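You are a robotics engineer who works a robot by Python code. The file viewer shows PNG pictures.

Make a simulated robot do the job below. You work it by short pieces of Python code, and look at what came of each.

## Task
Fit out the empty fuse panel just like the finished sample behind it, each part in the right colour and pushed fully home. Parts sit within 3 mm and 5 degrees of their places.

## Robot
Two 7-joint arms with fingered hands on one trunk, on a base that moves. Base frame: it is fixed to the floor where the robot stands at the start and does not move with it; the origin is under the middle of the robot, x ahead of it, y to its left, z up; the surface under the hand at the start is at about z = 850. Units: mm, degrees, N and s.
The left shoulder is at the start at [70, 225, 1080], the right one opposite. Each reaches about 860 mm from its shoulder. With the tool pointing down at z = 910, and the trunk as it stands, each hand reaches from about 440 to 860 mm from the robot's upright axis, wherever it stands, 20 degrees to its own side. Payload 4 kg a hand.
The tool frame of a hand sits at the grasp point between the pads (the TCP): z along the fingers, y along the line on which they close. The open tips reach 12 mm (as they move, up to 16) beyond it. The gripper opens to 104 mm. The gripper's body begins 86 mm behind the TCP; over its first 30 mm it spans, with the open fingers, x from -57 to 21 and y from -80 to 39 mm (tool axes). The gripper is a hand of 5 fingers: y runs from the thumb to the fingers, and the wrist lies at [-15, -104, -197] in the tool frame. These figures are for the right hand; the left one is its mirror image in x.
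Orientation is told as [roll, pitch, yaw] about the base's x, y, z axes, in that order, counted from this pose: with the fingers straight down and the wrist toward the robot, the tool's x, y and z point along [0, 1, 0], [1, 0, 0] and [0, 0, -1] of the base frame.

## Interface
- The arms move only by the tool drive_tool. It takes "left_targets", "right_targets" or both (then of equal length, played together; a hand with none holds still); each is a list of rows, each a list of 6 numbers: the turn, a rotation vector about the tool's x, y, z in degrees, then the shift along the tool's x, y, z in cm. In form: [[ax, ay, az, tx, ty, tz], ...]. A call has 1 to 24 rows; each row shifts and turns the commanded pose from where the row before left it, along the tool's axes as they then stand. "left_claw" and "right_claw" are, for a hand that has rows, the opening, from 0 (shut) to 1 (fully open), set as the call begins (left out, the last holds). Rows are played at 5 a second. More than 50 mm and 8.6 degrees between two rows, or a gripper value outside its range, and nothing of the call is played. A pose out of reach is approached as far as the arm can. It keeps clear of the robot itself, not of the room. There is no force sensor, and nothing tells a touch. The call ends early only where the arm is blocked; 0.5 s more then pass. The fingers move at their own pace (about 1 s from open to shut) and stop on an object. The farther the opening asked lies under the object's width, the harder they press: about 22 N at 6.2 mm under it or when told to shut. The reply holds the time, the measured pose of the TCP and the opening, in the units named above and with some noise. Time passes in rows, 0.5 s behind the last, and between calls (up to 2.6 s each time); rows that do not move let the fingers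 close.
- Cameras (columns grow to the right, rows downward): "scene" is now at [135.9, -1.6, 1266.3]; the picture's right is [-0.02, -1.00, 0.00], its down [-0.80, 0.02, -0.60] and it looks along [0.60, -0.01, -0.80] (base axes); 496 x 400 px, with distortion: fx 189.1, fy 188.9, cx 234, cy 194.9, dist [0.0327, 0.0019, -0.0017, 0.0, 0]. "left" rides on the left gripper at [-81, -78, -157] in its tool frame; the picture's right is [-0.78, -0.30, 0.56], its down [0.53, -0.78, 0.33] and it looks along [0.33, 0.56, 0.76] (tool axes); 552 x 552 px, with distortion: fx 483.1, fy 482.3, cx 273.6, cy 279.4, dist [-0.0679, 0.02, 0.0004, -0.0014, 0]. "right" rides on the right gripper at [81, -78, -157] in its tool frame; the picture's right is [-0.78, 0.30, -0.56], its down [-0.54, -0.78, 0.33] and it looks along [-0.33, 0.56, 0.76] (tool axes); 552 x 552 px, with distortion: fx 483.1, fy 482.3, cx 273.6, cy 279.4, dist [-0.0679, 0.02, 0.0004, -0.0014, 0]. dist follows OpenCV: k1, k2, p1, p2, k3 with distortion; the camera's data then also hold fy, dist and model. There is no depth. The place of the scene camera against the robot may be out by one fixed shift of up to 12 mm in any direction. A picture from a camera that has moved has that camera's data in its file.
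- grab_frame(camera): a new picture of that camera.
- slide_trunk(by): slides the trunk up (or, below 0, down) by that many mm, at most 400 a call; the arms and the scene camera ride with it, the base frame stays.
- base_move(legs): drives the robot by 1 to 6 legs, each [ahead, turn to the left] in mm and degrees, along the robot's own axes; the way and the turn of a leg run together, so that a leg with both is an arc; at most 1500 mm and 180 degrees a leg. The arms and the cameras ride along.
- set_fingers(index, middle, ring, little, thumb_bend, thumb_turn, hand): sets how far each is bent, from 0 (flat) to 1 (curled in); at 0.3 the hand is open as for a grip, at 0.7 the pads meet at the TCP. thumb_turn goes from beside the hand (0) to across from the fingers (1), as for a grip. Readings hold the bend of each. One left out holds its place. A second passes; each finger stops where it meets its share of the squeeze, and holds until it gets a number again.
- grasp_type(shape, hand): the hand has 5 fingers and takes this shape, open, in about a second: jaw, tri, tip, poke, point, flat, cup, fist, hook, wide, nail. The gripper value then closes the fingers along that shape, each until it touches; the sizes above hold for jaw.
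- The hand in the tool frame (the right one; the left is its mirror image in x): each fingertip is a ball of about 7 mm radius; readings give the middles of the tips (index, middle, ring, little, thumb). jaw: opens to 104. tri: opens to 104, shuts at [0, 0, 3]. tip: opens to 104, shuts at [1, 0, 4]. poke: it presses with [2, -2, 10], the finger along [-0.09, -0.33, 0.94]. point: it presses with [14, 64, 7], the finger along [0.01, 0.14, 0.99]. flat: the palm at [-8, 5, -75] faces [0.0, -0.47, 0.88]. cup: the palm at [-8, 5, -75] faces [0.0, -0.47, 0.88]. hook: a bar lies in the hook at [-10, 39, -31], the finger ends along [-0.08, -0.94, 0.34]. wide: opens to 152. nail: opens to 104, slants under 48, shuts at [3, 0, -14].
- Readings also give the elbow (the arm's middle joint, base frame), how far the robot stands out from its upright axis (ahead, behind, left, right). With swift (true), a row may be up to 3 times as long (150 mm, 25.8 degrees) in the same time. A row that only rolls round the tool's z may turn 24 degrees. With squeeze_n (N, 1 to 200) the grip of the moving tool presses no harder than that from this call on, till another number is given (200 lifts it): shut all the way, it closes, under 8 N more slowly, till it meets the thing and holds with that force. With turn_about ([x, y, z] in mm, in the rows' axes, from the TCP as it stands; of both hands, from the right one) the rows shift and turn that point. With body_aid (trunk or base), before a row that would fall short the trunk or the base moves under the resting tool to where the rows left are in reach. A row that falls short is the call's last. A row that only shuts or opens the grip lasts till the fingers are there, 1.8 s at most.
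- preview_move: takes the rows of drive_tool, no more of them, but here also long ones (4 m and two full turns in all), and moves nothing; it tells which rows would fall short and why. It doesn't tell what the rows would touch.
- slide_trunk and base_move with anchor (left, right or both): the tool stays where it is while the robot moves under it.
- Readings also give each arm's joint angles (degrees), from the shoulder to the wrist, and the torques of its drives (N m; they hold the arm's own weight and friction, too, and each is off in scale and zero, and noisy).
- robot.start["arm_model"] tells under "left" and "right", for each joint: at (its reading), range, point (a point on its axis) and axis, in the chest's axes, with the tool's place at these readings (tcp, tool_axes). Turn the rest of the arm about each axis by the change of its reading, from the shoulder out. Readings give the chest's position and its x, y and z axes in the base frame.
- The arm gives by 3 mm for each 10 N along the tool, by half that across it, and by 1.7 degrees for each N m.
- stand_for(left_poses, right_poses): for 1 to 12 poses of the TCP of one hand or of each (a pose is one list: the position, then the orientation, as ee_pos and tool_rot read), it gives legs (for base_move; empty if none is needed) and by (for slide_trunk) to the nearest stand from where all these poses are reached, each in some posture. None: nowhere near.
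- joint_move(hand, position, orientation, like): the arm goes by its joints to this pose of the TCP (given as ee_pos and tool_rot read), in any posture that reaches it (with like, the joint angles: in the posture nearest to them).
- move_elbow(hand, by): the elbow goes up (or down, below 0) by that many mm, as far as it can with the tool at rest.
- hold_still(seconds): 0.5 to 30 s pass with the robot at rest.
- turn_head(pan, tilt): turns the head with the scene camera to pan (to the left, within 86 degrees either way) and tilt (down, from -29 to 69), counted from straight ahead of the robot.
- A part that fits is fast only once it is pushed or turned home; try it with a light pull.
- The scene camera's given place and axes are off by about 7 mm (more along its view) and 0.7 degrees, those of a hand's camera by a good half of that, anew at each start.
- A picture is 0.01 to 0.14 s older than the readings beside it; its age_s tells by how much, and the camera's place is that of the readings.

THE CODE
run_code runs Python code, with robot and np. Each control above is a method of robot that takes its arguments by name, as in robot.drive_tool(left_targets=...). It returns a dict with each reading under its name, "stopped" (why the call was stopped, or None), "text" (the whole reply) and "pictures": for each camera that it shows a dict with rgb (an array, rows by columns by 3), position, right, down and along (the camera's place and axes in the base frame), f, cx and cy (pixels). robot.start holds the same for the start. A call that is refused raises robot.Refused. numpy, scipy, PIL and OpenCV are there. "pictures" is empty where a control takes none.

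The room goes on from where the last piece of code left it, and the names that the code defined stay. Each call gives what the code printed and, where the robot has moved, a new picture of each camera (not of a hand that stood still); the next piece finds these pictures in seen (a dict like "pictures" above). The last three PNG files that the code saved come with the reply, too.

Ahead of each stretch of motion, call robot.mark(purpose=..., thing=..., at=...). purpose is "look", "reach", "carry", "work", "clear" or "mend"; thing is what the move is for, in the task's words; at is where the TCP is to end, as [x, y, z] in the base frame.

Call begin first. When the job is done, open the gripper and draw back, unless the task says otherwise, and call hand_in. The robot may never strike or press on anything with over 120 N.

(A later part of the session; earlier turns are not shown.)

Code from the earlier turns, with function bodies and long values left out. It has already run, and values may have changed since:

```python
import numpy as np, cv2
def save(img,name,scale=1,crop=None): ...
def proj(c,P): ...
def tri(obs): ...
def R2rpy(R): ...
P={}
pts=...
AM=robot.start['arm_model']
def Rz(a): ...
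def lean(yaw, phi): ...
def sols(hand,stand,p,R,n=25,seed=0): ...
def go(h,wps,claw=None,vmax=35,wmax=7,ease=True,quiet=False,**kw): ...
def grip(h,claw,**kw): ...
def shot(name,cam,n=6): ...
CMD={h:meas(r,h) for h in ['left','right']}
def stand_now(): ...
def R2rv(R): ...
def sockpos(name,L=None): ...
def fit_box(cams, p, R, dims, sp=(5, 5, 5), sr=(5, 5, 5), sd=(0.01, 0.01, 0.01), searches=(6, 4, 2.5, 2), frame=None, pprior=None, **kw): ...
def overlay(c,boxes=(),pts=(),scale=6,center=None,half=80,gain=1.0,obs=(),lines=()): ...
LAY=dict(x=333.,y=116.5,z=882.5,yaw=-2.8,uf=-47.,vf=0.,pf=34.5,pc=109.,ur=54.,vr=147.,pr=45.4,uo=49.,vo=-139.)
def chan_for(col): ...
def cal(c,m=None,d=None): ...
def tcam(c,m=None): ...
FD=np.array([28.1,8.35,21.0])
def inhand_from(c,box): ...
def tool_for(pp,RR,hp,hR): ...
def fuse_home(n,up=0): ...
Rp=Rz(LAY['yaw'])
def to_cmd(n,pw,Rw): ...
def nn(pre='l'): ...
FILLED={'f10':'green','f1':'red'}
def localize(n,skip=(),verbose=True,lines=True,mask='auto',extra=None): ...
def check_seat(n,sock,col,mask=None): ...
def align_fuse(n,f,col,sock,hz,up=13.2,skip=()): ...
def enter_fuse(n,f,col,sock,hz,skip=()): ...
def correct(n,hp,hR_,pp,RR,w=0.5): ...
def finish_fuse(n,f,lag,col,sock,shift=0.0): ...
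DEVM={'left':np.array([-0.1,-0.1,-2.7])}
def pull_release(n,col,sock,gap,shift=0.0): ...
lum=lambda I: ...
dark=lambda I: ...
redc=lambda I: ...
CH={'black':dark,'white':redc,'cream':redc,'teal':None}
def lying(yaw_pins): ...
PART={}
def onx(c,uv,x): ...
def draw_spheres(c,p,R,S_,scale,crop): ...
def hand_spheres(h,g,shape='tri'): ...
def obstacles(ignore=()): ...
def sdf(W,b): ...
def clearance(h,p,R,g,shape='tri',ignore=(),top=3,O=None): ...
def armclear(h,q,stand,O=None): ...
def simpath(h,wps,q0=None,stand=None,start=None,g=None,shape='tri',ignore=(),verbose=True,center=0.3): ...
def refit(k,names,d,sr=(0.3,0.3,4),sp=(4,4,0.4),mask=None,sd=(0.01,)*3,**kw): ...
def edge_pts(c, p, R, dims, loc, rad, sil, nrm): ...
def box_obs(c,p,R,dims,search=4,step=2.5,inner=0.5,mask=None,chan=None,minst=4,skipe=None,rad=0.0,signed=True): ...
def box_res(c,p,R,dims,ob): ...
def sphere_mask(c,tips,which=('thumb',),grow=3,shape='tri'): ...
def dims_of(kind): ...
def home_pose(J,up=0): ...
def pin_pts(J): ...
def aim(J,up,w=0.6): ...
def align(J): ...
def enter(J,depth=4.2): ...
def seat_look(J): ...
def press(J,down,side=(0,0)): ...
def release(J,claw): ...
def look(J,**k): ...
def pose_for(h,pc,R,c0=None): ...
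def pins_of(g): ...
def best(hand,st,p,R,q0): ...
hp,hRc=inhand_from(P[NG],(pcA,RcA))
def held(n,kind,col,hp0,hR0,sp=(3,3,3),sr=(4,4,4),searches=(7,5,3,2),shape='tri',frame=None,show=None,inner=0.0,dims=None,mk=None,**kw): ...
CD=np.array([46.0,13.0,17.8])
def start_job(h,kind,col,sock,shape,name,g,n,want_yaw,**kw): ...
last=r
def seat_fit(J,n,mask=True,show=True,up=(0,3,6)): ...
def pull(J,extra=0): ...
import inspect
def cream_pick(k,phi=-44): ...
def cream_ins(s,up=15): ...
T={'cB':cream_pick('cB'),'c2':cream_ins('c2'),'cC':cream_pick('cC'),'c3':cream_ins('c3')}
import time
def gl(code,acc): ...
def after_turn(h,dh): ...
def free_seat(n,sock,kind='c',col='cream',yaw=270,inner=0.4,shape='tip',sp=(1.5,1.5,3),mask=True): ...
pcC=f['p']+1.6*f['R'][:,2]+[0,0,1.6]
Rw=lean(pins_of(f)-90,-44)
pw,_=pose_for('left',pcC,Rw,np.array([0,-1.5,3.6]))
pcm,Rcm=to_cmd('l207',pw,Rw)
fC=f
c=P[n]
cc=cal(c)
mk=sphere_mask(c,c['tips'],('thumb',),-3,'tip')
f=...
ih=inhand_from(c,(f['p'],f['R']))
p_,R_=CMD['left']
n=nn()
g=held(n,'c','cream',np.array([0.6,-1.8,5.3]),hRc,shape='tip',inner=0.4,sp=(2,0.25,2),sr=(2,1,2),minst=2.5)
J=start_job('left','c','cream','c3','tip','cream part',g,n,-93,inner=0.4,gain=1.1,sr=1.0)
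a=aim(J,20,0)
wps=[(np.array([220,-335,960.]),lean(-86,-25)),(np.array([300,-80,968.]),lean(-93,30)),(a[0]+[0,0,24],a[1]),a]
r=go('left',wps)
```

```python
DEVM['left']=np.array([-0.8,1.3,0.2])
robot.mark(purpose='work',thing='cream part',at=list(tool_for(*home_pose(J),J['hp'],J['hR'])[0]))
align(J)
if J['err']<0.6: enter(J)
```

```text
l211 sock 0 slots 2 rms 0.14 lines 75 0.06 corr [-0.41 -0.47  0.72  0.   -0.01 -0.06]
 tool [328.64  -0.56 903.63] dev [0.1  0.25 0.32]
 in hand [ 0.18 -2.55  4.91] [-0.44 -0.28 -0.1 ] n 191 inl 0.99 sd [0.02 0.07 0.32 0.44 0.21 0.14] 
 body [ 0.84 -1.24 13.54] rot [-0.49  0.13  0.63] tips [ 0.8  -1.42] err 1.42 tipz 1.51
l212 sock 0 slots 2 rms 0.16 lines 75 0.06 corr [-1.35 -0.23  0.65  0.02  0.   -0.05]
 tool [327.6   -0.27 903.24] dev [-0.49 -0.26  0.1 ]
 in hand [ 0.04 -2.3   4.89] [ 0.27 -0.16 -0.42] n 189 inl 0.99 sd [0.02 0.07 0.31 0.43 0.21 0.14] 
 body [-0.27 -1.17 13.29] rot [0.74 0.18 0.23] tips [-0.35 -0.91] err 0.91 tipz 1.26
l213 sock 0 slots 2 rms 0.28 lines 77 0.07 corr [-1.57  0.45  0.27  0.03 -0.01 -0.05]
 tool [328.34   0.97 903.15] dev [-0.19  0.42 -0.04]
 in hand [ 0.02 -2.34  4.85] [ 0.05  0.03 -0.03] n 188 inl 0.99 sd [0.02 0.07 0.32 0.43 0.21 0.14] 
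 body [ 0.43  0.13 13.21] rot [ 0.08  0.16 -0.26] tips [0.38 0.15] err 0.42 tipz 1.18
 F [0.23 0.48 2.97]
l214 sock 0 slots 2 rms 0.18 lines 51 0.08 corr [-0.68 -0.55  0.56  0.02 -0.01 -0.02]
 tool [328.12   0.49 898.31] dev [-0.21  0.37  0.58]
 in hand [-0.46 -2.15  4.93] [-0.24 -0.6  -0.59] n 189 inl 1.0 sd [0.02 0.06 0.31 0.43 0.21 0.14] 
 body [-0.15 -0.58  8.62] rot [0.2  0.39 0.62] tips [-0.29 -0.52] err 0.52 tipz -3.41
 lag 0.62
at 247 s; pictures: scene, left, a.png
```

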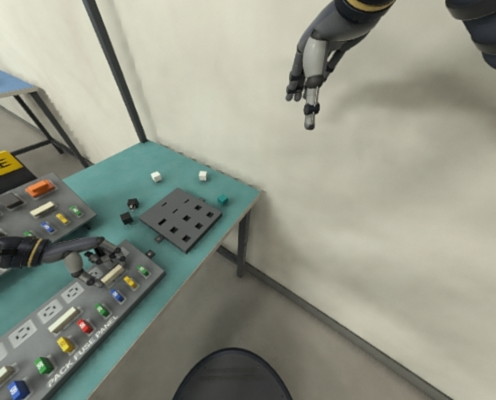

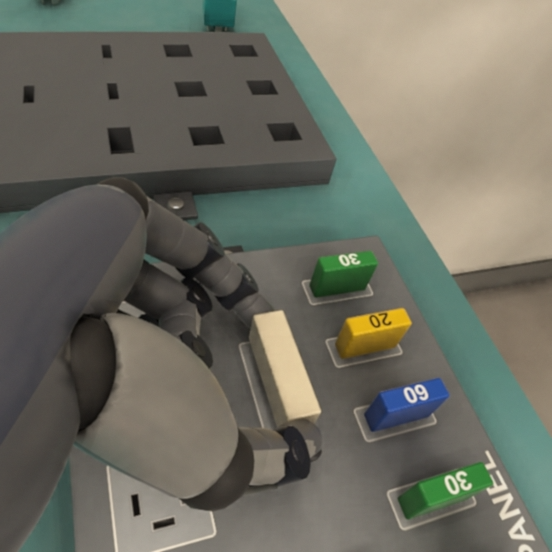

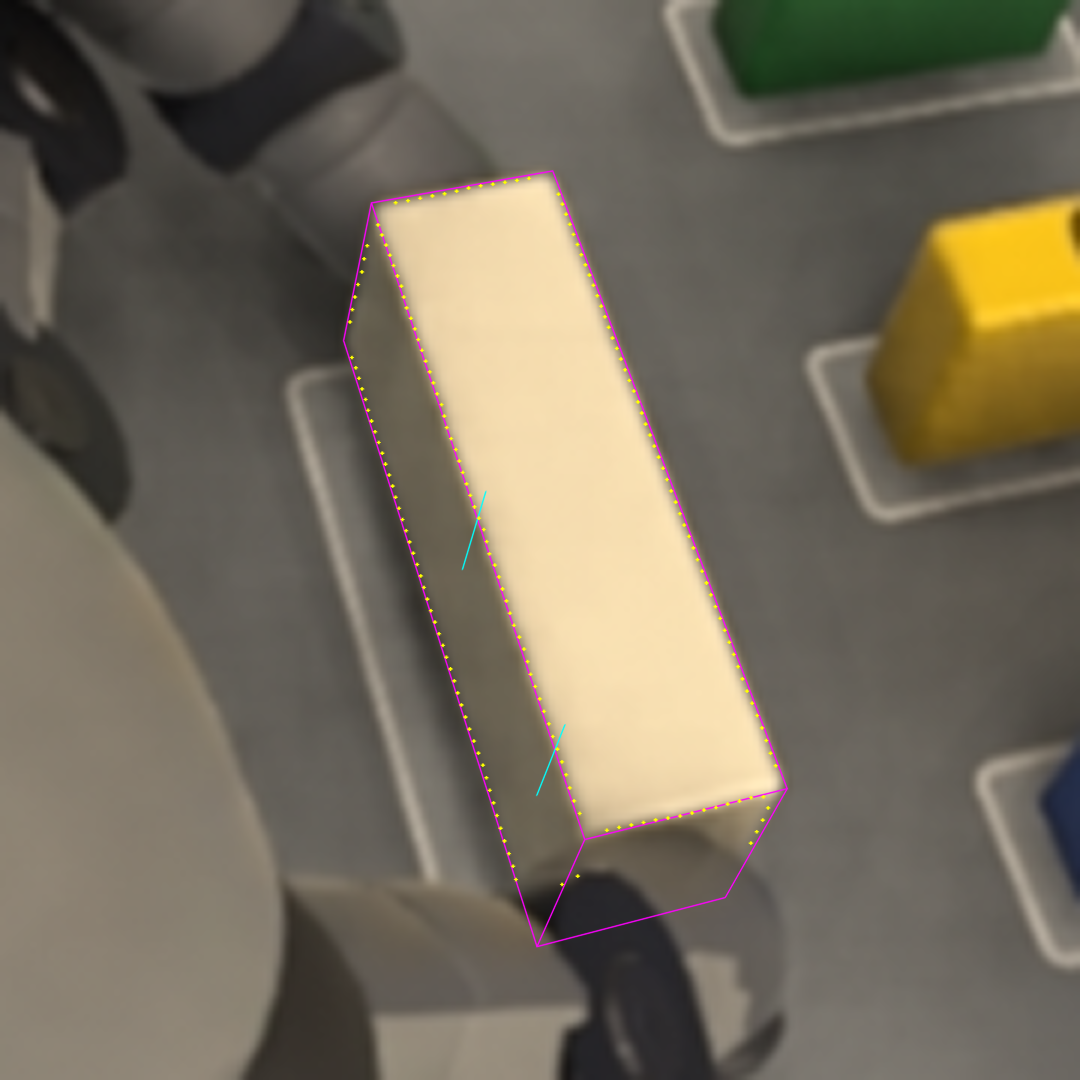

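```python
press(J,23)
print(J['gap'],J['F'])
if J['gap']<0.5: pull(J,0.3)
for s_ in ['f7','f8','f9','f10']: print(s_,check_seat(J['n'],s_,FILLED[s_]))
```

```text
F [ 2.27  2.98 30.61] open 39.1
l215 sock 0 slots 1 rms 0.23 lines 59 0.08 corr [-1.74  0.04  1.05  0.    0.   -0.08]
 tool [330.69  -0.03 885.23] dev [ 2.35 -0.14 10.5 ]
 seat [-0.03 -0.07 -0.15] [0.25 0.27 0.76] 143 0.96 in hand [-5.23 -3.06  3.61]
-0.150374824160167 [ 2.27  2.98 30.61]
 pull F [-1.26 -0.44 -5.91]
l216 sock 0 slots 1 rms 0.22 lines 70 0.07 corr [-0.76 -0.04  0.1  -0.01 -0.01 -0.03]
 tool [328.06   0.77 889.72] dev [-0.28  0.65 -1.35]
 seat [-0.06 -0.   -0.07] [ 0.2   0.24 -0.13] 143 0.96 in hand [-0.27 -2.45  4.89]
 gap -0.15 -> -0.07
f7 (array([-0.13,  0.25,  0.06]), array([ 0.4, -0.1,  0.2]), 126, 0.9)
f8 (array([-0.14,  0.08,  0.92]), array([ 0.1, -0.1,  0.6]), 117, 0.95)
f9 (array([-0.04, -0.02,  1.14]), array([-0.8,  0.6,  0.4]), 107, 0.9)
f10 (array([ 0.01, -0.07,  0.72]), array([-1.3, -0. ,  0.2]), 86, 0.76)
at 250 s; pictures: scene, left, a.png
```

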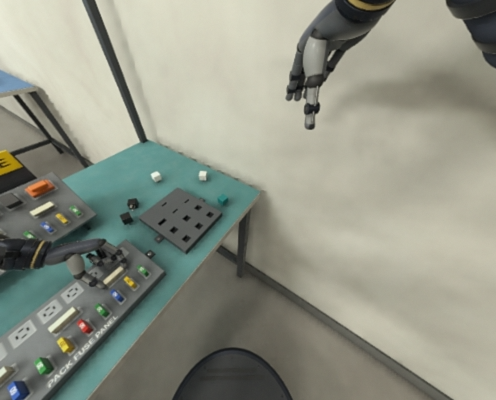

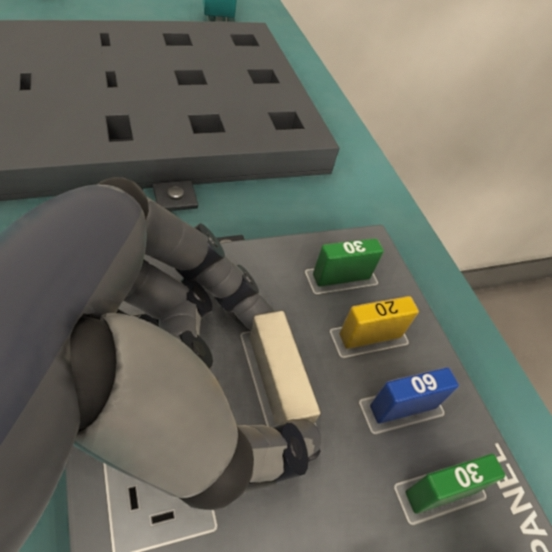

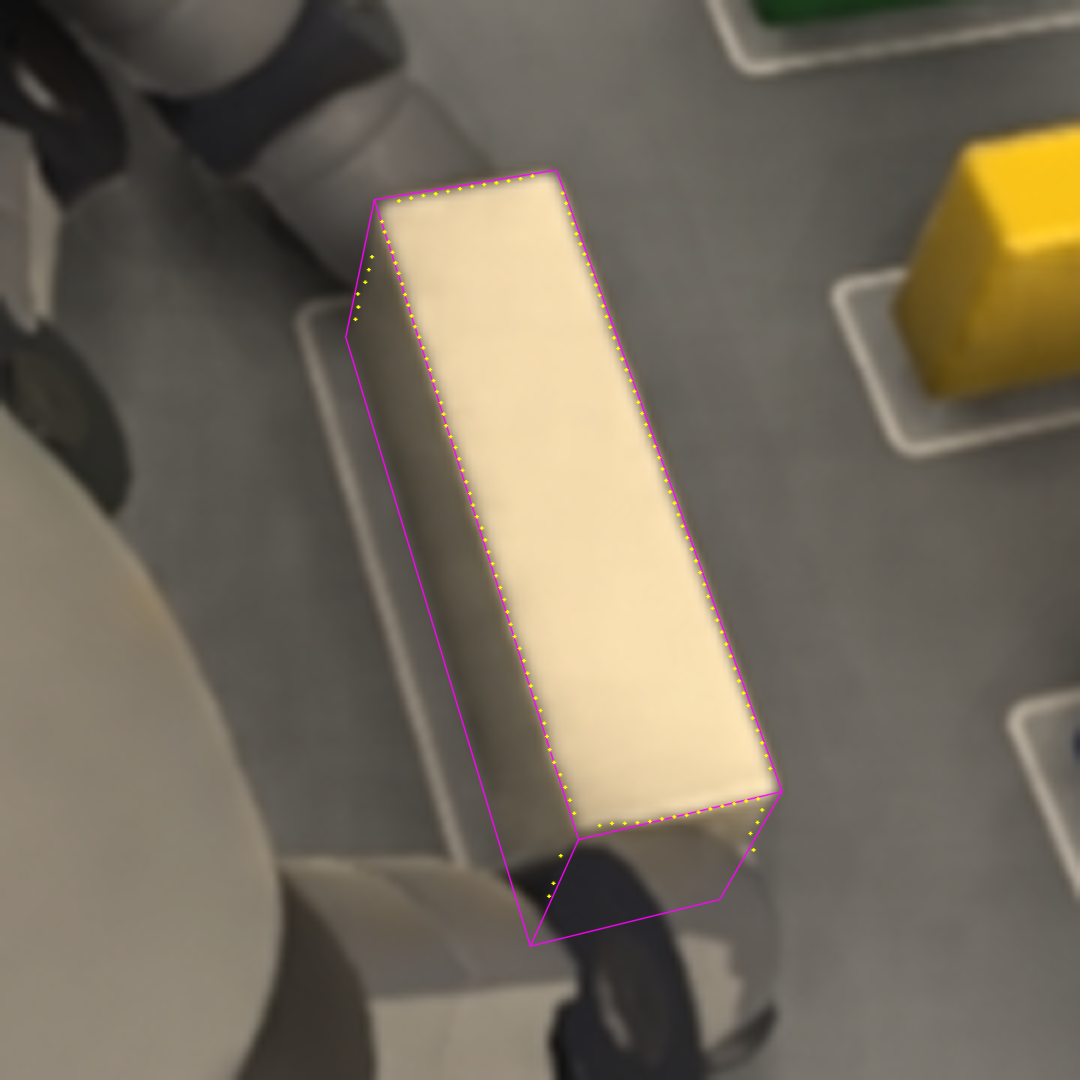

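```python
print(FD, fuse_home('f9')[0])
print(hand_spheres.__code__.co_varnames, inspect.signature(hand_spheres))
PK=np.array([-2,-2,10.])
def poke_pose(s,up,R): 
    return sockpos(s)+[0,0,FD[2]+up]-R@PK,R
for yw,ph in ((-93,0),(-75,0),(-60,0),(-93,12),(-75,12)):
    Rk=lean(yw,ph);print(yw,ph)
    simpath('left',[(CMD['left'][0]+[0,0,40],CMD['left'][1]),poke_pose('f9',12,Rk),poke_pose('f9',-12,Rk),poke_pose('f8',-12,Rk)])
```

```text
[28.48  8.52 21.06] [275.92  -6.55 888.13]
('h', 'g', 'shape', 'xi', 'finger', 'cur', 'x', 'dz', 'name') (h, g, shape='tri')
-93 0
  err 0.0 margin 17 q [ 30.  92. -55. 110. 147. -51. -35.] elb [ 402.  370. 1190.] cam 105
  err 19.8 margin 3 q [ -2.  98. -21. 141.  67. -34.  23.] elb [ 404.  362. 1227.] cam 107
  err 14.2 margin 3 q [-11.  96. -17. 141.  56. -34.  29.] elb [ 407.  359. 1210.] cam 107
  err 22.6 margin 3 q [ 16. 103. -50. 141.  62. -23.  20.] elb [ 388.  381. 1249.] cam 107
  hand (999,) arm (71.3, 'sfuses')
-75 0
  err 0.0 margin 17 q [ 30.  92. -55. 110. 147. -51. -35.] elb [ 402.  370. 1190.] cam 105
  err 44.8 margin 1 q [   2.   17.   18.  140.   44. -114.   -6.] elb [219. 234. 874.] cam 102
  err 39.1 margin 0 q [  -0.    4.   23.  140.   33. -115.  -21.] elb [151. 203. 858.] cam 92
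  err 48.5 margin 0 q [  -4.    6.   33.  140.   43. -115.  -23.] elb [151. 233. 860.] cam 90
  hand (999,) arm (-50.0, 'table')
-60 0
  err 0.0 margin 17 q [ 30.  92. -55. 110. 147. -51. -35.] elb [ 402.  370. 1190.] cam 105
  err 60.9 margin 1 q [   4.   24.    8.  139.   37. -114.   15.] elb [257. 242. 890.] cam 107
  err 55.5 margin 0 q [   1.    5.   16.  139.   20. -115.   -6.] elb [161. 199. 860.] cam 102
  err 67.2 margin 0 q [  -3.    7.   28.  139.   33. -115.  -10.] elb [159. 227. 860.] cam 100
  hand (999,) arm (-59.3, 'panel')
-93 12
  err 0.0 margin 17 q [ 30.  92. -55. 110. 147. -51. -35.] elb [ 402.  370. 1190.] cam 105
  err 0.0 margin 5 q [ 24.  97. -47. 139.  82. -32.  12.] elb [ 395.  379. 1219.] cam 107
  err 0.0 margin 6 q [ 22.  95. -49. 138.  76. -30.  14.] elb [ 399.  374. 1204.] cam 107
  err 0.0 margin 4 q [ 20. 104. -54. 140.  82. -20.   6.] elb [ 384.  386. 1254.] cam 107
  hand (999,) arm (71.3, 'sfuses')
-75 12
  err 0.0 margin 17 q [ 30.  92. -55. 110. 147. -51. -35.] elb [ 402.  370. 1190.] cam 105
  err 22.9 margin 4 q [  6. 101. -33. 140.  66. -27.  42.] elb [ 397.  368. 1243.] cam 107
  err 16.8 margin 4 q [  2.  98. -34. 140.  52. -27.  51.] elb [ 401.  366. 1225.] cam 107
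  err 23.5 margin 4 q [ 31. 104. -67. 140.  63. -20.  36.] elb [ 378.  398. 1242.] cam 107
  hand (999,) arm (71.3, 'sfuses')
at 250 s; pictures: none, as the robot has not moved
```

```python
def yaw_of(k): R=PART[k]['R'];return np.degrees(np.arctan2(R[1,0],R[0,0]))
print({k:round(yaw_of(k),1) for k in ('b2','w1','w2','t')}, pins_of(PART['b3']))
def up_pick(h,k,yaw): return pose_for(h,PART[k]['p']+[0,0,3],lean(yaw,0))
def up_ins(h,s,yaw=-3,up=10): return pose_for(h,sockpos(s)+[0,0,16+up],lean(yaw,0))
TR={'t':up_pick('right','t',-10.5),'r5':up_ins('right','r5'),
    'b3':pose_for('right',PART['b3']['p']+[0,0,1],lean(42.5,-46)),'r4a':pose_for('right',sockpos('r4')+[0,0,25],lean(-3,44)),'r4b':pose_for('right',sockpos('r4')+[0,0,25],lean(87,44)),
    'b2':up_pick('right','b2',-23),'r6':up_ins('right','r6'),'w1':up_pick('right','w1',-17),'r3':up_ins('right','r3'),
    'or':pose_for('right',[620,-78,878],lean(0,-48)),'o':pose_for('right',sockpos('o')+[0,0,25],lean(87,-48)),
    'f8':(sockpos('f8')+[0,0,25],lean(20,0))}
qr=np.array(last['right_joint angles']);print(qr,AM['right']['range'])
t0=time.time()
for hd,adv in ((-20,0),(-10,0),(0,0),(-20,70),(-20,140),(-10,70),(-10,130),(-30,140)):
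    for z in (1130,1190):
        stq=(-111.6+adv*np.cos(np.radians(hd)),141.4+adv*np.sin(np.radians(hd)),hd,z)
        print(hd,adv,z,{k:best('right',stq,*v,qr) for k,v in TR.items()})
print(time.time()-t0)
```

```text
{'b2': np.float64(-22.9), 'w1': np.float64(-16.7), 'w2': np.float64(25.2), 't': np.float64(-10.5)} 132.4641463315706
[ 105.    33.4  -59.5  105.7 -103.8  111.6 -115.3] [[-66.0, 170.0], [-23.0, 147.0], [-147.0, 147.0], [2.0, 144.0], [-164.0, 164.0], [-115.0, 115.0], [-172.0, 172.0]]
-20 0 1130 {'t': (24, 107), 'r5': (29, 107), 'b3': (-186, 107), 'r4a': (-65, 107), 'r4b': (12, 107), 'b2': (36, 107), 'r6': (37, 107), 'w1': (15, 107), 'r3': (13, 107), 'or': (-44, 107), 'o': (-214, 107), 'f8': (16, 107)}
-20 0 1190 {'t': (28, 107), 'r5': (28, 107), 'b3': (-167, 107), 'r4a': (-50, 107), 'r4b': (4, 107), 'b2': (31, 107), 'r6': (29, 107), 'w1': (15, 107), 'r3': (12, 107), 'or': (-62, 107), 'o': (-187, 107), 'f8': (18, 107)}
-10 0 1130 {'t': (23, 107), 'r5': (32, 107), 'b3': (-160, 107), 'r4a': (3, 107), 'r4b': (10, 107), 'b2': (33, 107), 'r6': (28, 107), 'w1': (24, 107), 'r3': (25, 107), 'or': (-15, 107), 'o': (-170, 107), 'f8': (8, 107)}
-10 0 1190 {'t': (26, 107), 'r5': (28, 107), 'b3': (-189, 107), 'r4a': (2, 107), 'r4b': (1, 107), 'b2': (27, 107), 'r6': (26, 107), 'w1': (26, 107), 'r3': (24, 107), 'or': (-43, 107), 'o': (-229, 107), 'f8': (10, 107)}
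0 0 1130 {'t': (19, 107), 'r5': (23, 107), 'b3': (-153, 107), 'r4a': (12, 107), 'r4b': (8, 107), 'b2': (31, 107), 'r6': (19, 107), 'w1': (28, 107), 'r3': (30, 107), 'or': (0, 107), 'o': (-159, 107), 'f8': (0, 107)}
0 0 1190 {'t': (22, 107), 'r5': (25, 107), 'b3': (-174, 107), 'r4a': (12, 107), 'r4b': (0, 107), 'b2': (24, 107), 'r6': (21, 107), 'w1': (31, 107), 'r3': (32, 107), 'or': (-36, 107), 'o': (-206, 107), 'f8': (2, 107)}
-20 70 1130 {'t': (15, 107), 'r5': (27, 107), 'b3': (-153, 107), 'r4a': (-72, 107), 'r4b': (8, 107), 'b2': (33, 107), 'r6': (25, 107), 'w1': (33, 107), 'r3': (10, 107), 'or': (2, 107), 'o': (-142, 107), 'f8': (5, 107)}
-20 70 1190 {'t': (19, 107), 'r5': (26, 107), 'b3': (-191, 107), 'r4a': (-55, 107), 'r4b': (0, 107), 'b2': (26, 107), 'r6': (27, 107), 'w1': (35, 107), 'r3': (10, 107), 'or': (-69, 107), 'o': (-170, 107), 'f8': (7, 107)}
-20 140 1130 {'t': (4, 107), 'r5': (21, 107), 'b3': (-107, 107), 'r4a': (-71, 107), 'r4b': (5, 107), 'b2': (25, 107), 'r6': (15, 107), 'w1': (40, 107), 'r3': (5, 107), 'or': (21, 107), 'o': (-101, 107), 'f8': (-23, 107)}
-20 140 1190 {'t': (8, 107), 'r5': (20, 107), 'b3': (-180, 107), 'r4a': (-47, 107), 'r4b': (-23, 107), 'b2': (23, 107), 'r6': (17, 107), 'w1': (34, 107), 'r3': (4, 107), 'or': (12, 107), 'o': (-121, 107), 'f8': (-12, 107)}
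-10 70 1130 {'t': (13, 107), 'r5': (20, 107), 'b3': (-188, 107), 'r4a': (0, 107), 'r4b': (6, 107), 'b2': (29, 107), 'r6': (15, 107), 'w1': (35, 107), 'r3': (22, 107), 'or': (10, 107), 'o': (-122, 107), 'f8': (-18, 107)}
-10 70 1190 {'t': (16, 107), 'r5': (22, 107), 'b3': (-167, 107), 'r4a': (0, 107), 'r4b': (-10, 107), 'b2': (23, 107), 'r6': (17, 107), 'w1': (38, 107), 'r3': (21, 107), 'or': (1, 107), 'o': (-145, 107), 'f8': (-11, 107)}
-10 130 1130 {'t': (6, 107), 'r5': (11, 107), 'b3': (-92, 107), 'r4a': (-33, 107), 'r4b': (2, 107), 'b2': (17, 107), 'r6': (6, 107), 'w1': (40, 107), 'r3': (17, 107), 'or': (22, 107), 'o': (-118, 107), 'f8': (-67, 107)}
-10 130 1190 {'t': (9, 107), 'r5': (13, 107), 'b3': (-167, 107), 'r4a': (-18, 107), 'r4b': (-16, 107), 'b2': (19, 107), 'r6': (8, 107), 'w1': (34, 107), 'r3': (16, 107), 'or': (14, 107), 'o': (-139, 107), 'f8': (-60, 107)}
-30 140 1130 {'t': (7, 107), 'r5': (9, 107), 'b3': (-175, 107), 'r4a': (-113, 107), 'r4b': (8, 107), 'b2': (35, 107), 'r6': (18, 107), 'w1': (42, 107), 'r3': (-61, 107), 'or': (12, 107), 'o': (-137, 107), 'f8': (5, 107)}
-30 140 1190 {'t': (11, 107), 'r5': (8, 107), 'b3': (-138, 107), 'r4a': (-188, 107), 'r4b': (0, 107), 'b2': (27, 107), 'r6': (17, 107), 'w1': (38, 107), 'r3': (-73, 107), 'or': (2, 107), 'o': (-159, 107), 'f8': (8, 107)}
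15.470853805541992
at 250 s; pictures: none, as the robot has not moved
```

```python
TR['o2']=pose_for('right',sockpos('o')+[0,0,25],lean(-93,-48))
t0=time.time()
for stq in ((0,-30,0,1150),(-30,-100,10,1150)):
    print(stq)
    for k in ('b3','r4a','r4b','or','o','o2','r3','f8'):
        ss=sols('right',stq,*TR[k],n=14)
        print(' ',k,ss[:3])
print(time.time()-t0)
stq=stand_now()
print('left now, orange')
for ph in (-45,-55):
    print(sols('left',stq,*pose_for('left',[620,-78,878],lean(0,ph)),n=14)[:2])
```

```text
(0, -30, 0, 1150)
  b3 [(45, [51, 49, -57, 82, 119, -64, -14], [255, -493, 1014]), (8, [100, -15, 136, 82, -78, -98, -92], [390, -184, 1190]), (8, [101, -13, 138, 82, 99, 96, 88], [391, -192, 1198])]
  r4a []
  r4b [(8, [101, -5, -115, 122, -155, 67, -128], [392, -207, 1206]), (8, [97, -3, -113, 122, -156, 70, -133], [397, -218, 1182]), (8, [99, -4, -114, 122, -156, 69, -131], [395, -213, 1193])]
  or [(44, [58, 41, -70, 93, -120, 31, -112], [296, -456, 1016]), (43, [52, 39, -62, 93, -120, 36, -116], [288, -447, 992]), (41, [76, 42, -96, 93, -123, 19, -94], [319, -462, 1085])]
  o [(0, [110, 10, -147, 88, -163, -60, -69], [382, -303, 1248])]
  o2 [(0, [107, -23, -121, 112, -90, 107, 61], [357, -111, 1226])]
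  r3 [(3, [98, -20, -103, 93, -116, 91, -61], [371, -126, 1190]), (3, [99, -20, -104, 93, 65, -90, 119], [370, -124, 1195]), (2, [100, -20, -105, 93, -114, 89, -60], [369, -123, 1200])]
  f8 [(5, [104, -3, -109, 138, -126, 88, -53], [390, -219, 1224]), (5, [103, -3, -108, 138, -127, 88, -53], [391, -220, 1220])]
(-30, -100, 10, 1150)
  b3 [(41, [52, 56, -63, 87, 122, -53, -11], [283, -542, 1036]), (9, [100, -13, 135, 87, -74, -97, -91], [384, -194, 1195]), (9, [100, -13, 135, 87, -73, -97, -91], [384, -193, 1195])]
  r4a []
  r4b [(13, [102, -5, -116, 113, -151, 66, -128], [386, -207, 1210]), (13, [100, -4, -115, 113, -151, 67, -130], [389, -212, 1200]), (12, [100, -4, -115, 113, -151, 67, -130], [390, -212, 1199])]
  or [(50, [55, 43, -66, 93, 49, -34, 80], [323, -481, 1010]), (33, [54, 43, -65, 93, -131, 34, -100], [323, -480, 1008]), (33, [47, 39, -54, 93, -131, 39, -108], [310, -468, 977])]
  o [(35, [57, 27, -62, 86, 115, -79, -12], [355, -398, 994]), (0, [110, 13, -147, 86, -161, -56, -66], [395, -321, 1243])]
  o2 [(1, [107, -22, -123, 102, -85, 107, 57], [340, -123, 1225]), (1, [105, -21, -122, 102, 93, -108, -123], [344, -126, 1220])]
  r3 [(4, [96, -19, -103, 81, -116, 91, -65], [356, -134, 1176]), (3, [98, -19, -105, 81, -114, 89, -64], [354, -132, 1186]), (3, [98, -19, -105, 81, 66, -89, 116], [354, -131, 1186])]
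  f8 [(14, [104, -2, -108, 129, -122, 87, -53], [388, -221, 1223]), (14, [103, -2, -108, 129, -123, 89, -54], [390, -223, 1216]), (9, [128, -13, -120, 129, 66, -63, 140], [314, -174, 1338])]
17.8231680393219
left now, orange
[(17, [82, 35, -109, 51, -128, 97, -116], [413, 61, 1144]), (17, [82, 35, -108, 51, -129, 97, -116], [413, 62, 1142])]
[(16, [81, -7, 118, 38, 2, 67, -140], [274, -83, 1128]), (16, [82, -6, 120, 38, 0, 67, -140], [275, -82, 1130])]
at 250 s; pictures: none, as the robot has not moved
```

```python
ims=[]
for n_ in ('l186','l187','l189'):
    cc=cal(P[n_]);uv=proj(cc,[[620,-78,880]])[0];print(n_,uv,cc['position'])
    ims.append(overlay(cc,[],center=tuple(uv),half=70,scale=4,gain=2.0))
save(np.hstack(ims),'a.png')
save(P['l189']['rgb'],'b.png',scale=1.6)
O=obstacles()
for k in ('splate','sfuses','screams','srelays','leg1','leg2','sign'): print(k,O[k][0],O[k][2],R2rv(O[k][1]))
for n_ in P:
    cc=cal(P[n_]) if n_[0] in 'lr' else None
    if cc is None: continue
    v=np.array([670,-40,1030])-cc['position']
    if v@cc['along']>0:
        uv=proj(cc,[[670,-40,1030]])[0]
        if (uv>30).all() and (uv<520).all() and v@cc['along']/np.linalg.norm(v)>0.7: print(n_,uv,np.linalg.norm(v))
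```

```text
l186 [213.56 105.14] [ 331.34 -129.94  953.72]
l187 [158.32 101.62] [ 330.61 -125.21  921.59]
l189 [236.9 107.7] [ 329.21 -129.14  968.38]
splate [612.68  98.25 950.28] [166 376  25] [ -1.08 -39.99  -2.97]
sfuses [560.88 101.06 937.42] [ 30 324  22] [ -1.08 -39.99  -2.97]
screams [598.56  99.02 967.13] [ 14 268  19] [ -1.08 -39.99  -2.97]
srelays [ 632.44   96.18 1006.74] [ 33 334  36] [ -1.08 -39.99  -2.97]
leg1 [620. -50. 875.] [145.   8.  50.] [ 0.   0.  -3.1]
leg2 [636. 248. 875.] [145.   8.  50.] [ 0.   0.  -3.1]
sign [700.  96. 975.] [ 20. 310. 245.] [ 0.   0.  -3.1]
r0 [169.41 121.8 ] 368.96392387872953
r3 [232.09  30.58] 474.1241078294604
r5 [278.6 201.7] 542.0528899299616
at 250 s; pictures: a.png, b.png
```

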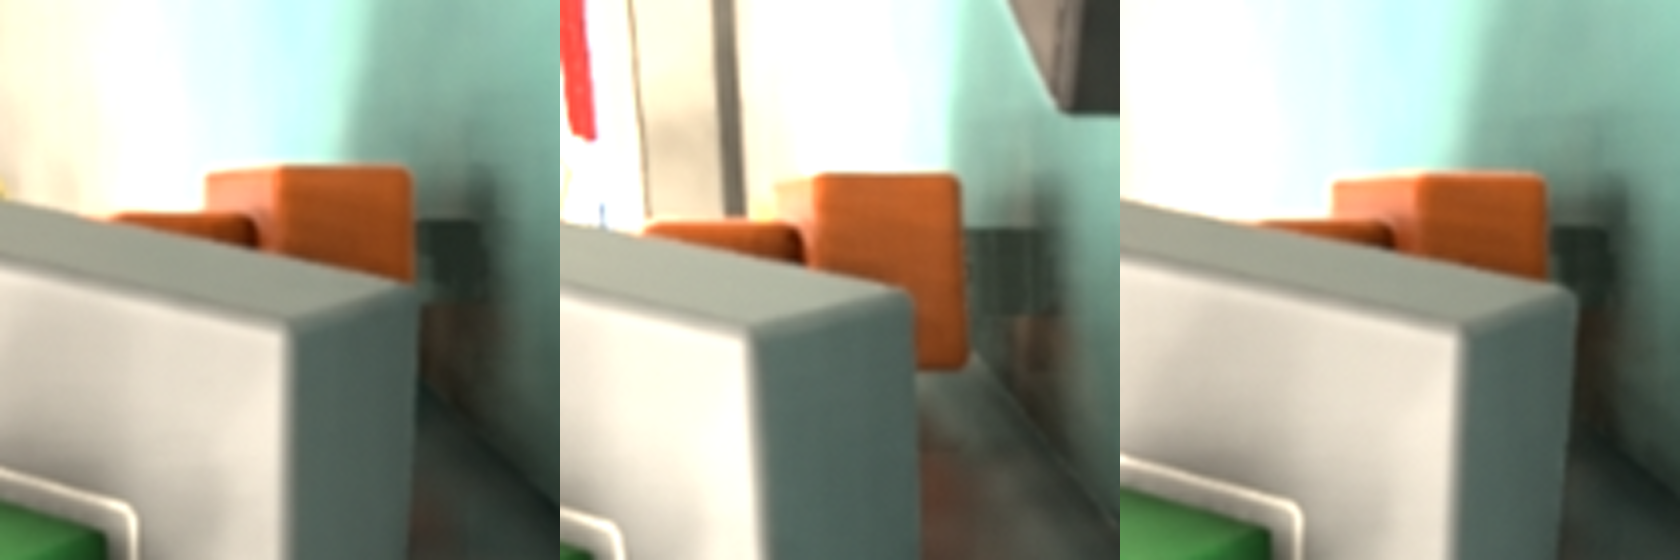

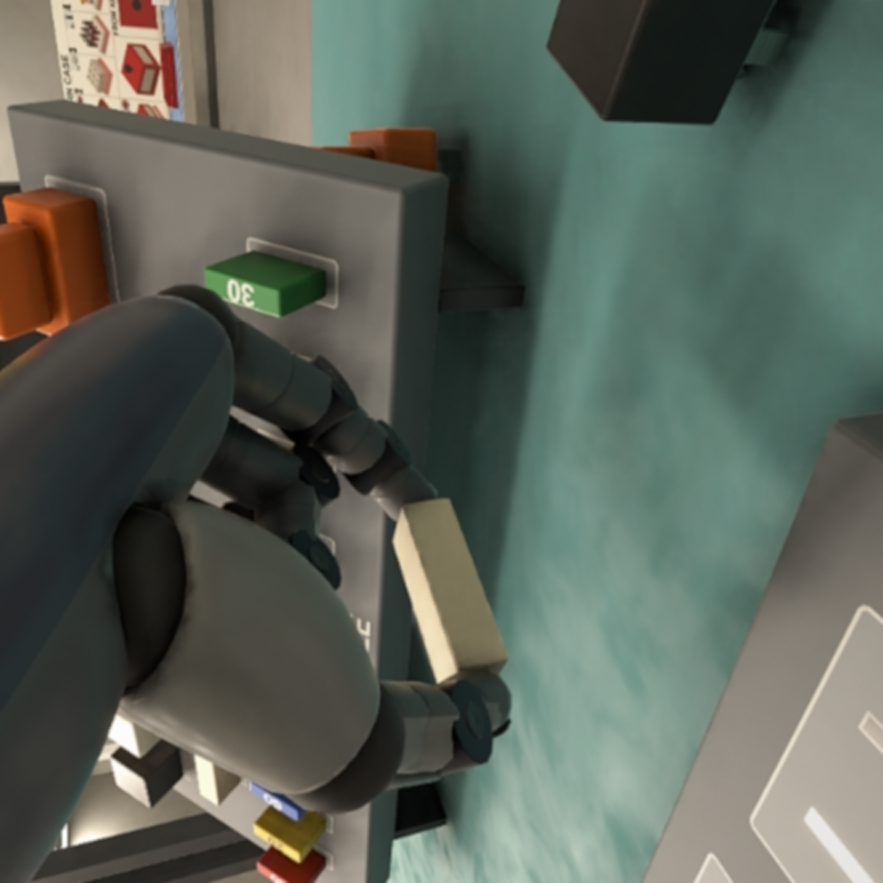

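```python
ims=[]
for n_ in ('r0','r3','r5','r6','l189'):
    cc=cal(P[n_]);uv=proj(cc,[[632,-45,1005]])[0];print(n_,uv,cc['position'])
    ims.append(overlay(cc,[],center=tuple(np.clip(uv,62,490)),half=60,scale=5,gain=1.3))
save(np.vstack([np.hstack(ims[:3]),np.hstack(ims[3:]+[ims[0]*0])]),'a.png')
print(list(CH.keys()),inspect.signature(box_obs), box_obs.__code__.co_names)
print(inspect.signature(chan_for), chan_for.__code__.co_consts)
```

```text
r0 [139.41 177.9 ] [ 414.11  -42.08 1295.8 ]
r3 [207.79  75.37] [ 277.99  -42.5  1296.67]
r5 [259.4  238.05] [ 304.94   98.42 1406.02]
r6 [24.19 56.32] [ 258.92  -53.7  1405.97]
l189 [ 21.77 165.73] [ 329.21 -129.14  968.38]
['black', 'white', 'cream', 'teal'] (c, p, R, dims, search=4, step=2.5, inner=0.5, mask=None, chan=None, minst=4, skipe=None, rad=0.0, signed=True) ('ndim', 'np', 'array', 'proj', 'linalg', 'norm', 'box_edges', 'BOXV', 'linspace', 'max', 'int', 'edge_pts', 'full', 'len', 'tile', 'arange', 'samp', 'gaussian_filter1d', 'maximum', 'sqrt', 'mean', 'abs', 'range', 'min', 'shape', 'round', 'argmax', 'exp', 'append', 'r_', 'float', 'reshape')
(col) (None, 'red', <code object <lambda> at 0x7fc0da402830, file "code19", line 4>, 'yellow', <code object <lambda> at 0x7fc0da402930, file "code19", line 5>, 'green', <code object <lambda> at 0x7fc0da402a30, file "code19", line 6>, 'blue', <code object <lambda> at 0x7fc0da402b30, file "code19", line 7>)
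at 250 s; pictures: a.png
```

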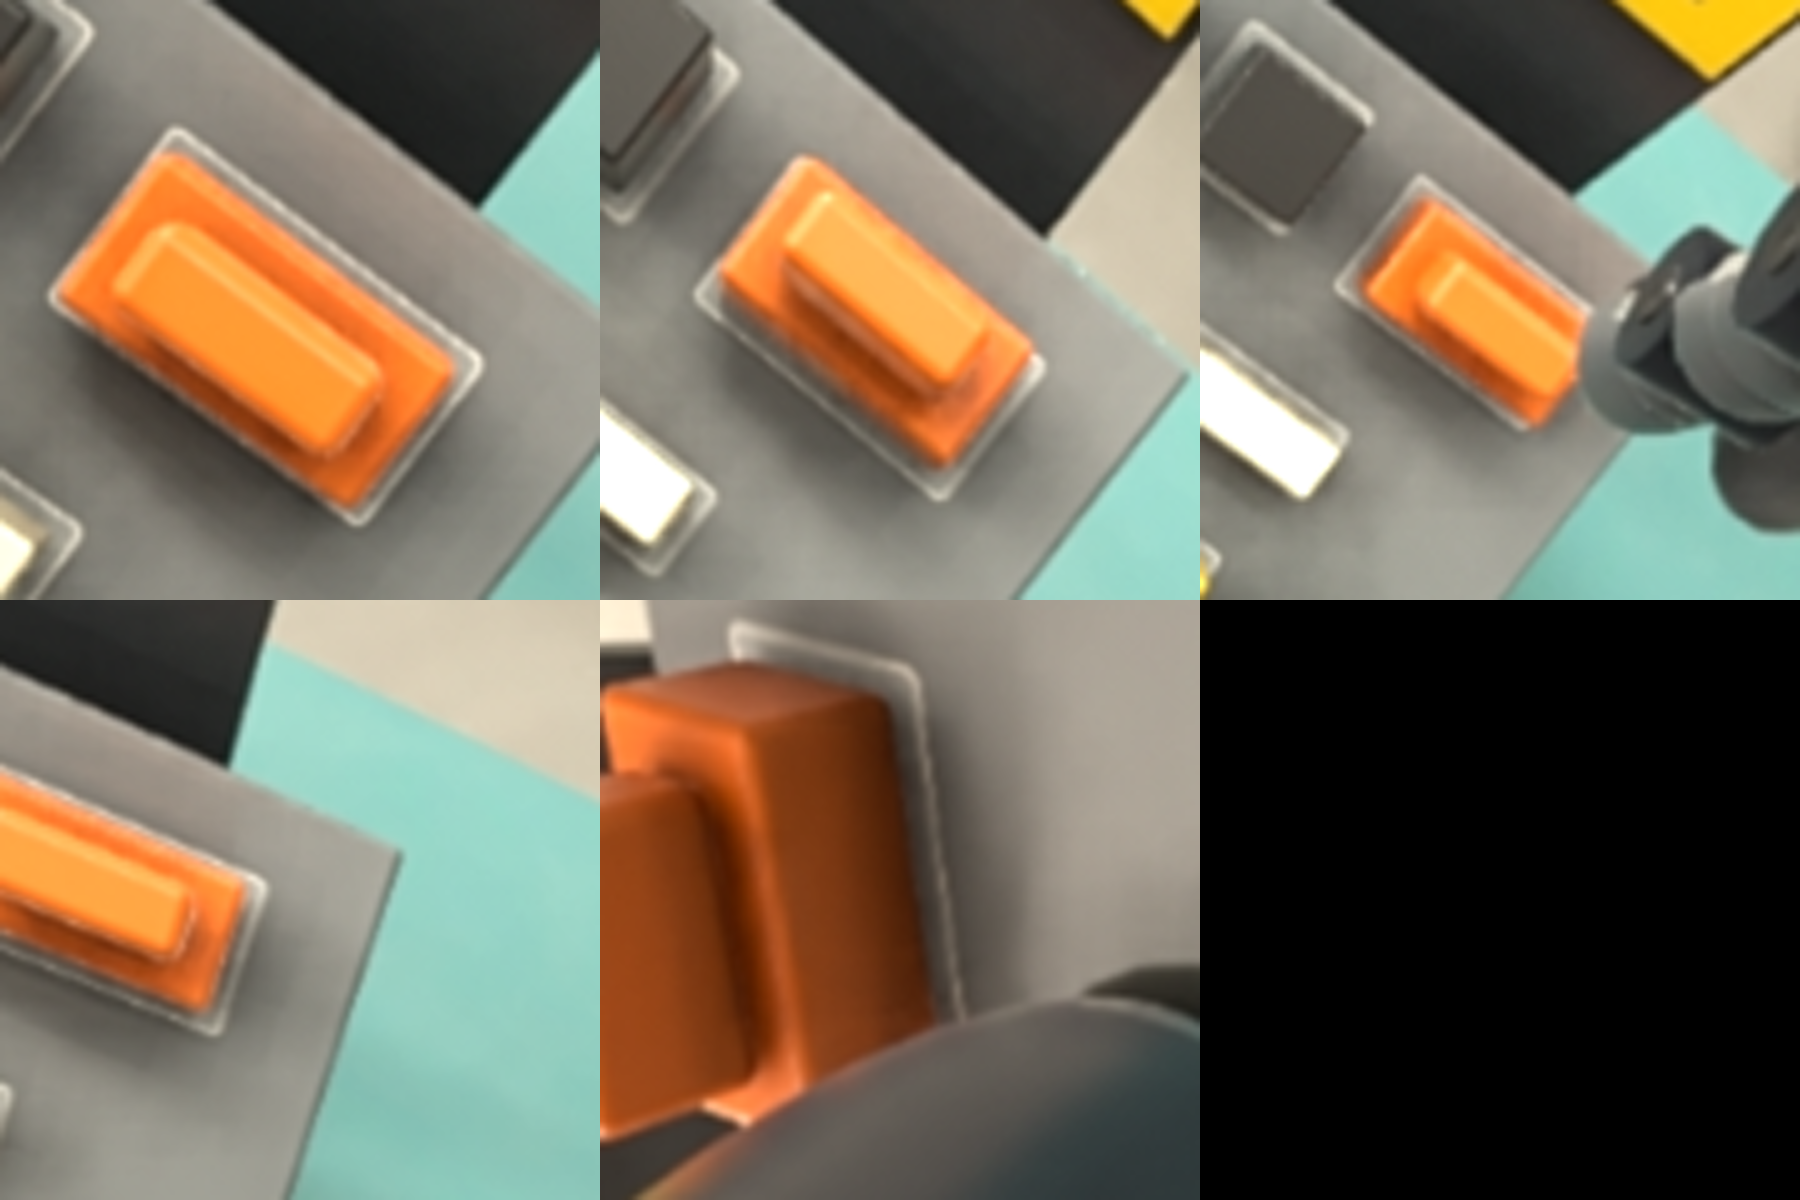

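```python
CH['orange']=lambda im:(im[...,0].astype(float)-0.5*im[...,1]-0.5*im[...,2])
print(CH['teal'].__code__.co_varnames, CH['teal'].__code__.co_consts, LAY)
def px(n_,ctr,half,scale,xy):
    x0=int(ctr[0])-half;y0=int(ctr[1])-half
    return (x0+(xy[0]+0.5)/scale-0.5,y0+(xy[1]+0.5)/scale-0.5)
# loose plug, end face corners (l186,l187,l189)
ctrs={'l186':(213.56,105.14),'l187':(158.32,101.62),'l189':(236.9,107.7)};offs={'l186':0,'l187':560,'l189':1120}
pts={'top near right':{'l186':(282,166),'l187':(818,173),'l189':(1422,173)},
     'bottom near right':{'l186':(412,166),'l187':(960,173),'l189':(1545,173)},
     'top far right':{'l186':(206,171),'l187':(775,180),'l189':(1332,178)},
     'handle top near right':{'l186':(112,212),'l187':(646,222)}}
for k,d in pts.items():
    print(k,tri([(cal(P[a]),px(a,ctrs[a],70,4,(v[0]-offs[a],v[1]))) for a,v in d.items()]))
cc=cal(P['l187'])
for nm_,xy in (('bottom near left',(968,371)),('bottom near right',(960,173)),('top near right',(818,173))):
    uv=px('l187',ctrs['l187'],70,4,(xy[0]-560,xy[1]));print(nm_,[onx(cc,uv,x_) for x_ in (595,)])
```

```text
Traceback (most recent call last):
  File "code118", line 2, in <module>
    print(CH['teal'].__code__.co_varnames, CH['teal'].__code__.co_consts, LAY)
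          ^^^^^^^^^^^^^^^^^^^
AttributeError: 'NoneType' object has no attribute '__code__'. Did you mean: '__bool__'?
at 250 s; pictures: none, as the robot has not moved
```

```python
print(CH, LAY)
def px(n_,ctr,half,scale,xy):
    x0=int(ctr[0])-half;y0=int(ctr[1])-half
    return (x0+(xy[0]+0.5)/scale-0.5,y0+(xy[1]+0.5)/scale-0.5)
ctrs={'l186':(213.56,105.14),'l187':(158.32,101.62),'l189':(236.9,107.7)};offs={'l186':0,'l187':560,'l189':1120}
pts={'top near right':{'l186':(282,166),'l187':(818,173),'l189':(1422,173)},
     'bottom near right':{'l186':(412,166),'l187':(960,173),'l189':(1545,173)},
     'top far right':{'l186':(206,171),'l187':(775,180),'l189':(1332,178)},
     'handle top near right':{'l186':(112,212),'l187':(646,222)}}
for k,d in pts.items():
    print(k,tri([(cal(P[a]),px(a,ctrs[a],70,4,(v[0]-offs[a],v[1]))) for a,v in d.items()]))
cc=cal(P['l187'])
for nm_,xy in (('bottom near left',(968,371)),('bottom near right',(960,173)),('top near right',(818,173))):
    uv=px('l187',ctrs['l187'],70,4,(xy[0]-560,xy[1]));print(nm_,[onx(cc,uv,x_) for x_ in (595,)])
# sample plug
Rs=O['splate'][1]@Rz(90)
top=O['splate'][0]+O['splate'][1][:,2]*12.5
so=top+O['splate'][1]@(Rp.T@(sockpos('o')-sockpos('c2')));print(so)
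cams=[cal(P[a]) for a in ('r0','r3','r6')]
skb=lambda a,b: not(a[2]>0 and b[2]>0)
ims=[]
for cc in cams[:2]:
    fo=fit_box([cc],so+Rs[:,2]*10.5,Rs,np.array([54,29,21.]),sp=(5,5,0.5),sr=(0.3,0.3,1),sd=(4,4,0.01),chan=CH['orange'],searches=(10,7,5,3,2),step=2,rad=1.5,inner=0)
    print(fo['p'],fo['d'],fo['n'],fo['inl'])
    ims.append(overlay(cc,[(fo['p'],fo['R'],fo['d']),(fo['p']+Rs[:,2]*21.5,fo['R'],np.array([38,14,22.]))],half=60,scale=6,obs=fo['obs']))
save(np.hstack(ims),'a.png')
```

```text
{'black': <function <lambda> at 0x7fc0da4663e0>, 'white': <function <lambda> at 0x7fc0da466ac0>, 'cream': <function <lambda> at 0x7fc0da466ac0>, 'teal': None, 'orange': <function <lambda> at 0x7fc0da4a11c0>} {'x': np.float64(330.56978538290497), 'y': np.float64(113.18537861629089), 'z': np.float64(877.6006861180679), 'yaw': np.float64(-3.116381897135967), 'uf': np.float64(-48.05641567409261), 'vf': np.float64(-0.017692329189230454), 'pf': np.float64(35.004606559035494), 'pc': np.float64(109.99231056735252), 'ur': np.float64(53.00617468059334), 'vr': np.float64(150.96716409779606), 'pr': np.float64(45.99512059160836), 'uo': np.float64(49.969779094198266), 'vo': np.float64(-139.99186060952124)}
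top near right (array([594.21, -96.77, 886.32]), [array([1.1, 1.3]), array([-0.4, -2.2]), array([-0.8,  0.7])])
bottom near right (array([596.05, -96.81, 867.93]), [array([1. , 1.3]), array([-0.3, -2.2]), array([-0.8,  0.7])])
top far right (array([641.23, -90.23, 886.29]), [array([0.9, 0.9]), array([-0.3, -1.4]), array([-0.6,  0.4])])
handle top near right (array([610.64, -88.4 , 906.55]), [array([-0.1,  1.5]), array([ 0. , -1.5])])
bottom near left [array([ 595. , 1935.4, 1157.7])]
bottom near right [array([ 595. , 2626.9, 1343.5])]
top near right [array([ 595. , 2146.3,  952.3])]
[635.3  -43.17 991.96]
[627.87 -42.26 999.98] [49.39 25.64 21.  ] 93 1.0
[ 631.04  -42.28 1000.02] [49.99 23.89 21.  ] 73 0.9863013698630136
at 250 s; pictures: a.png
```

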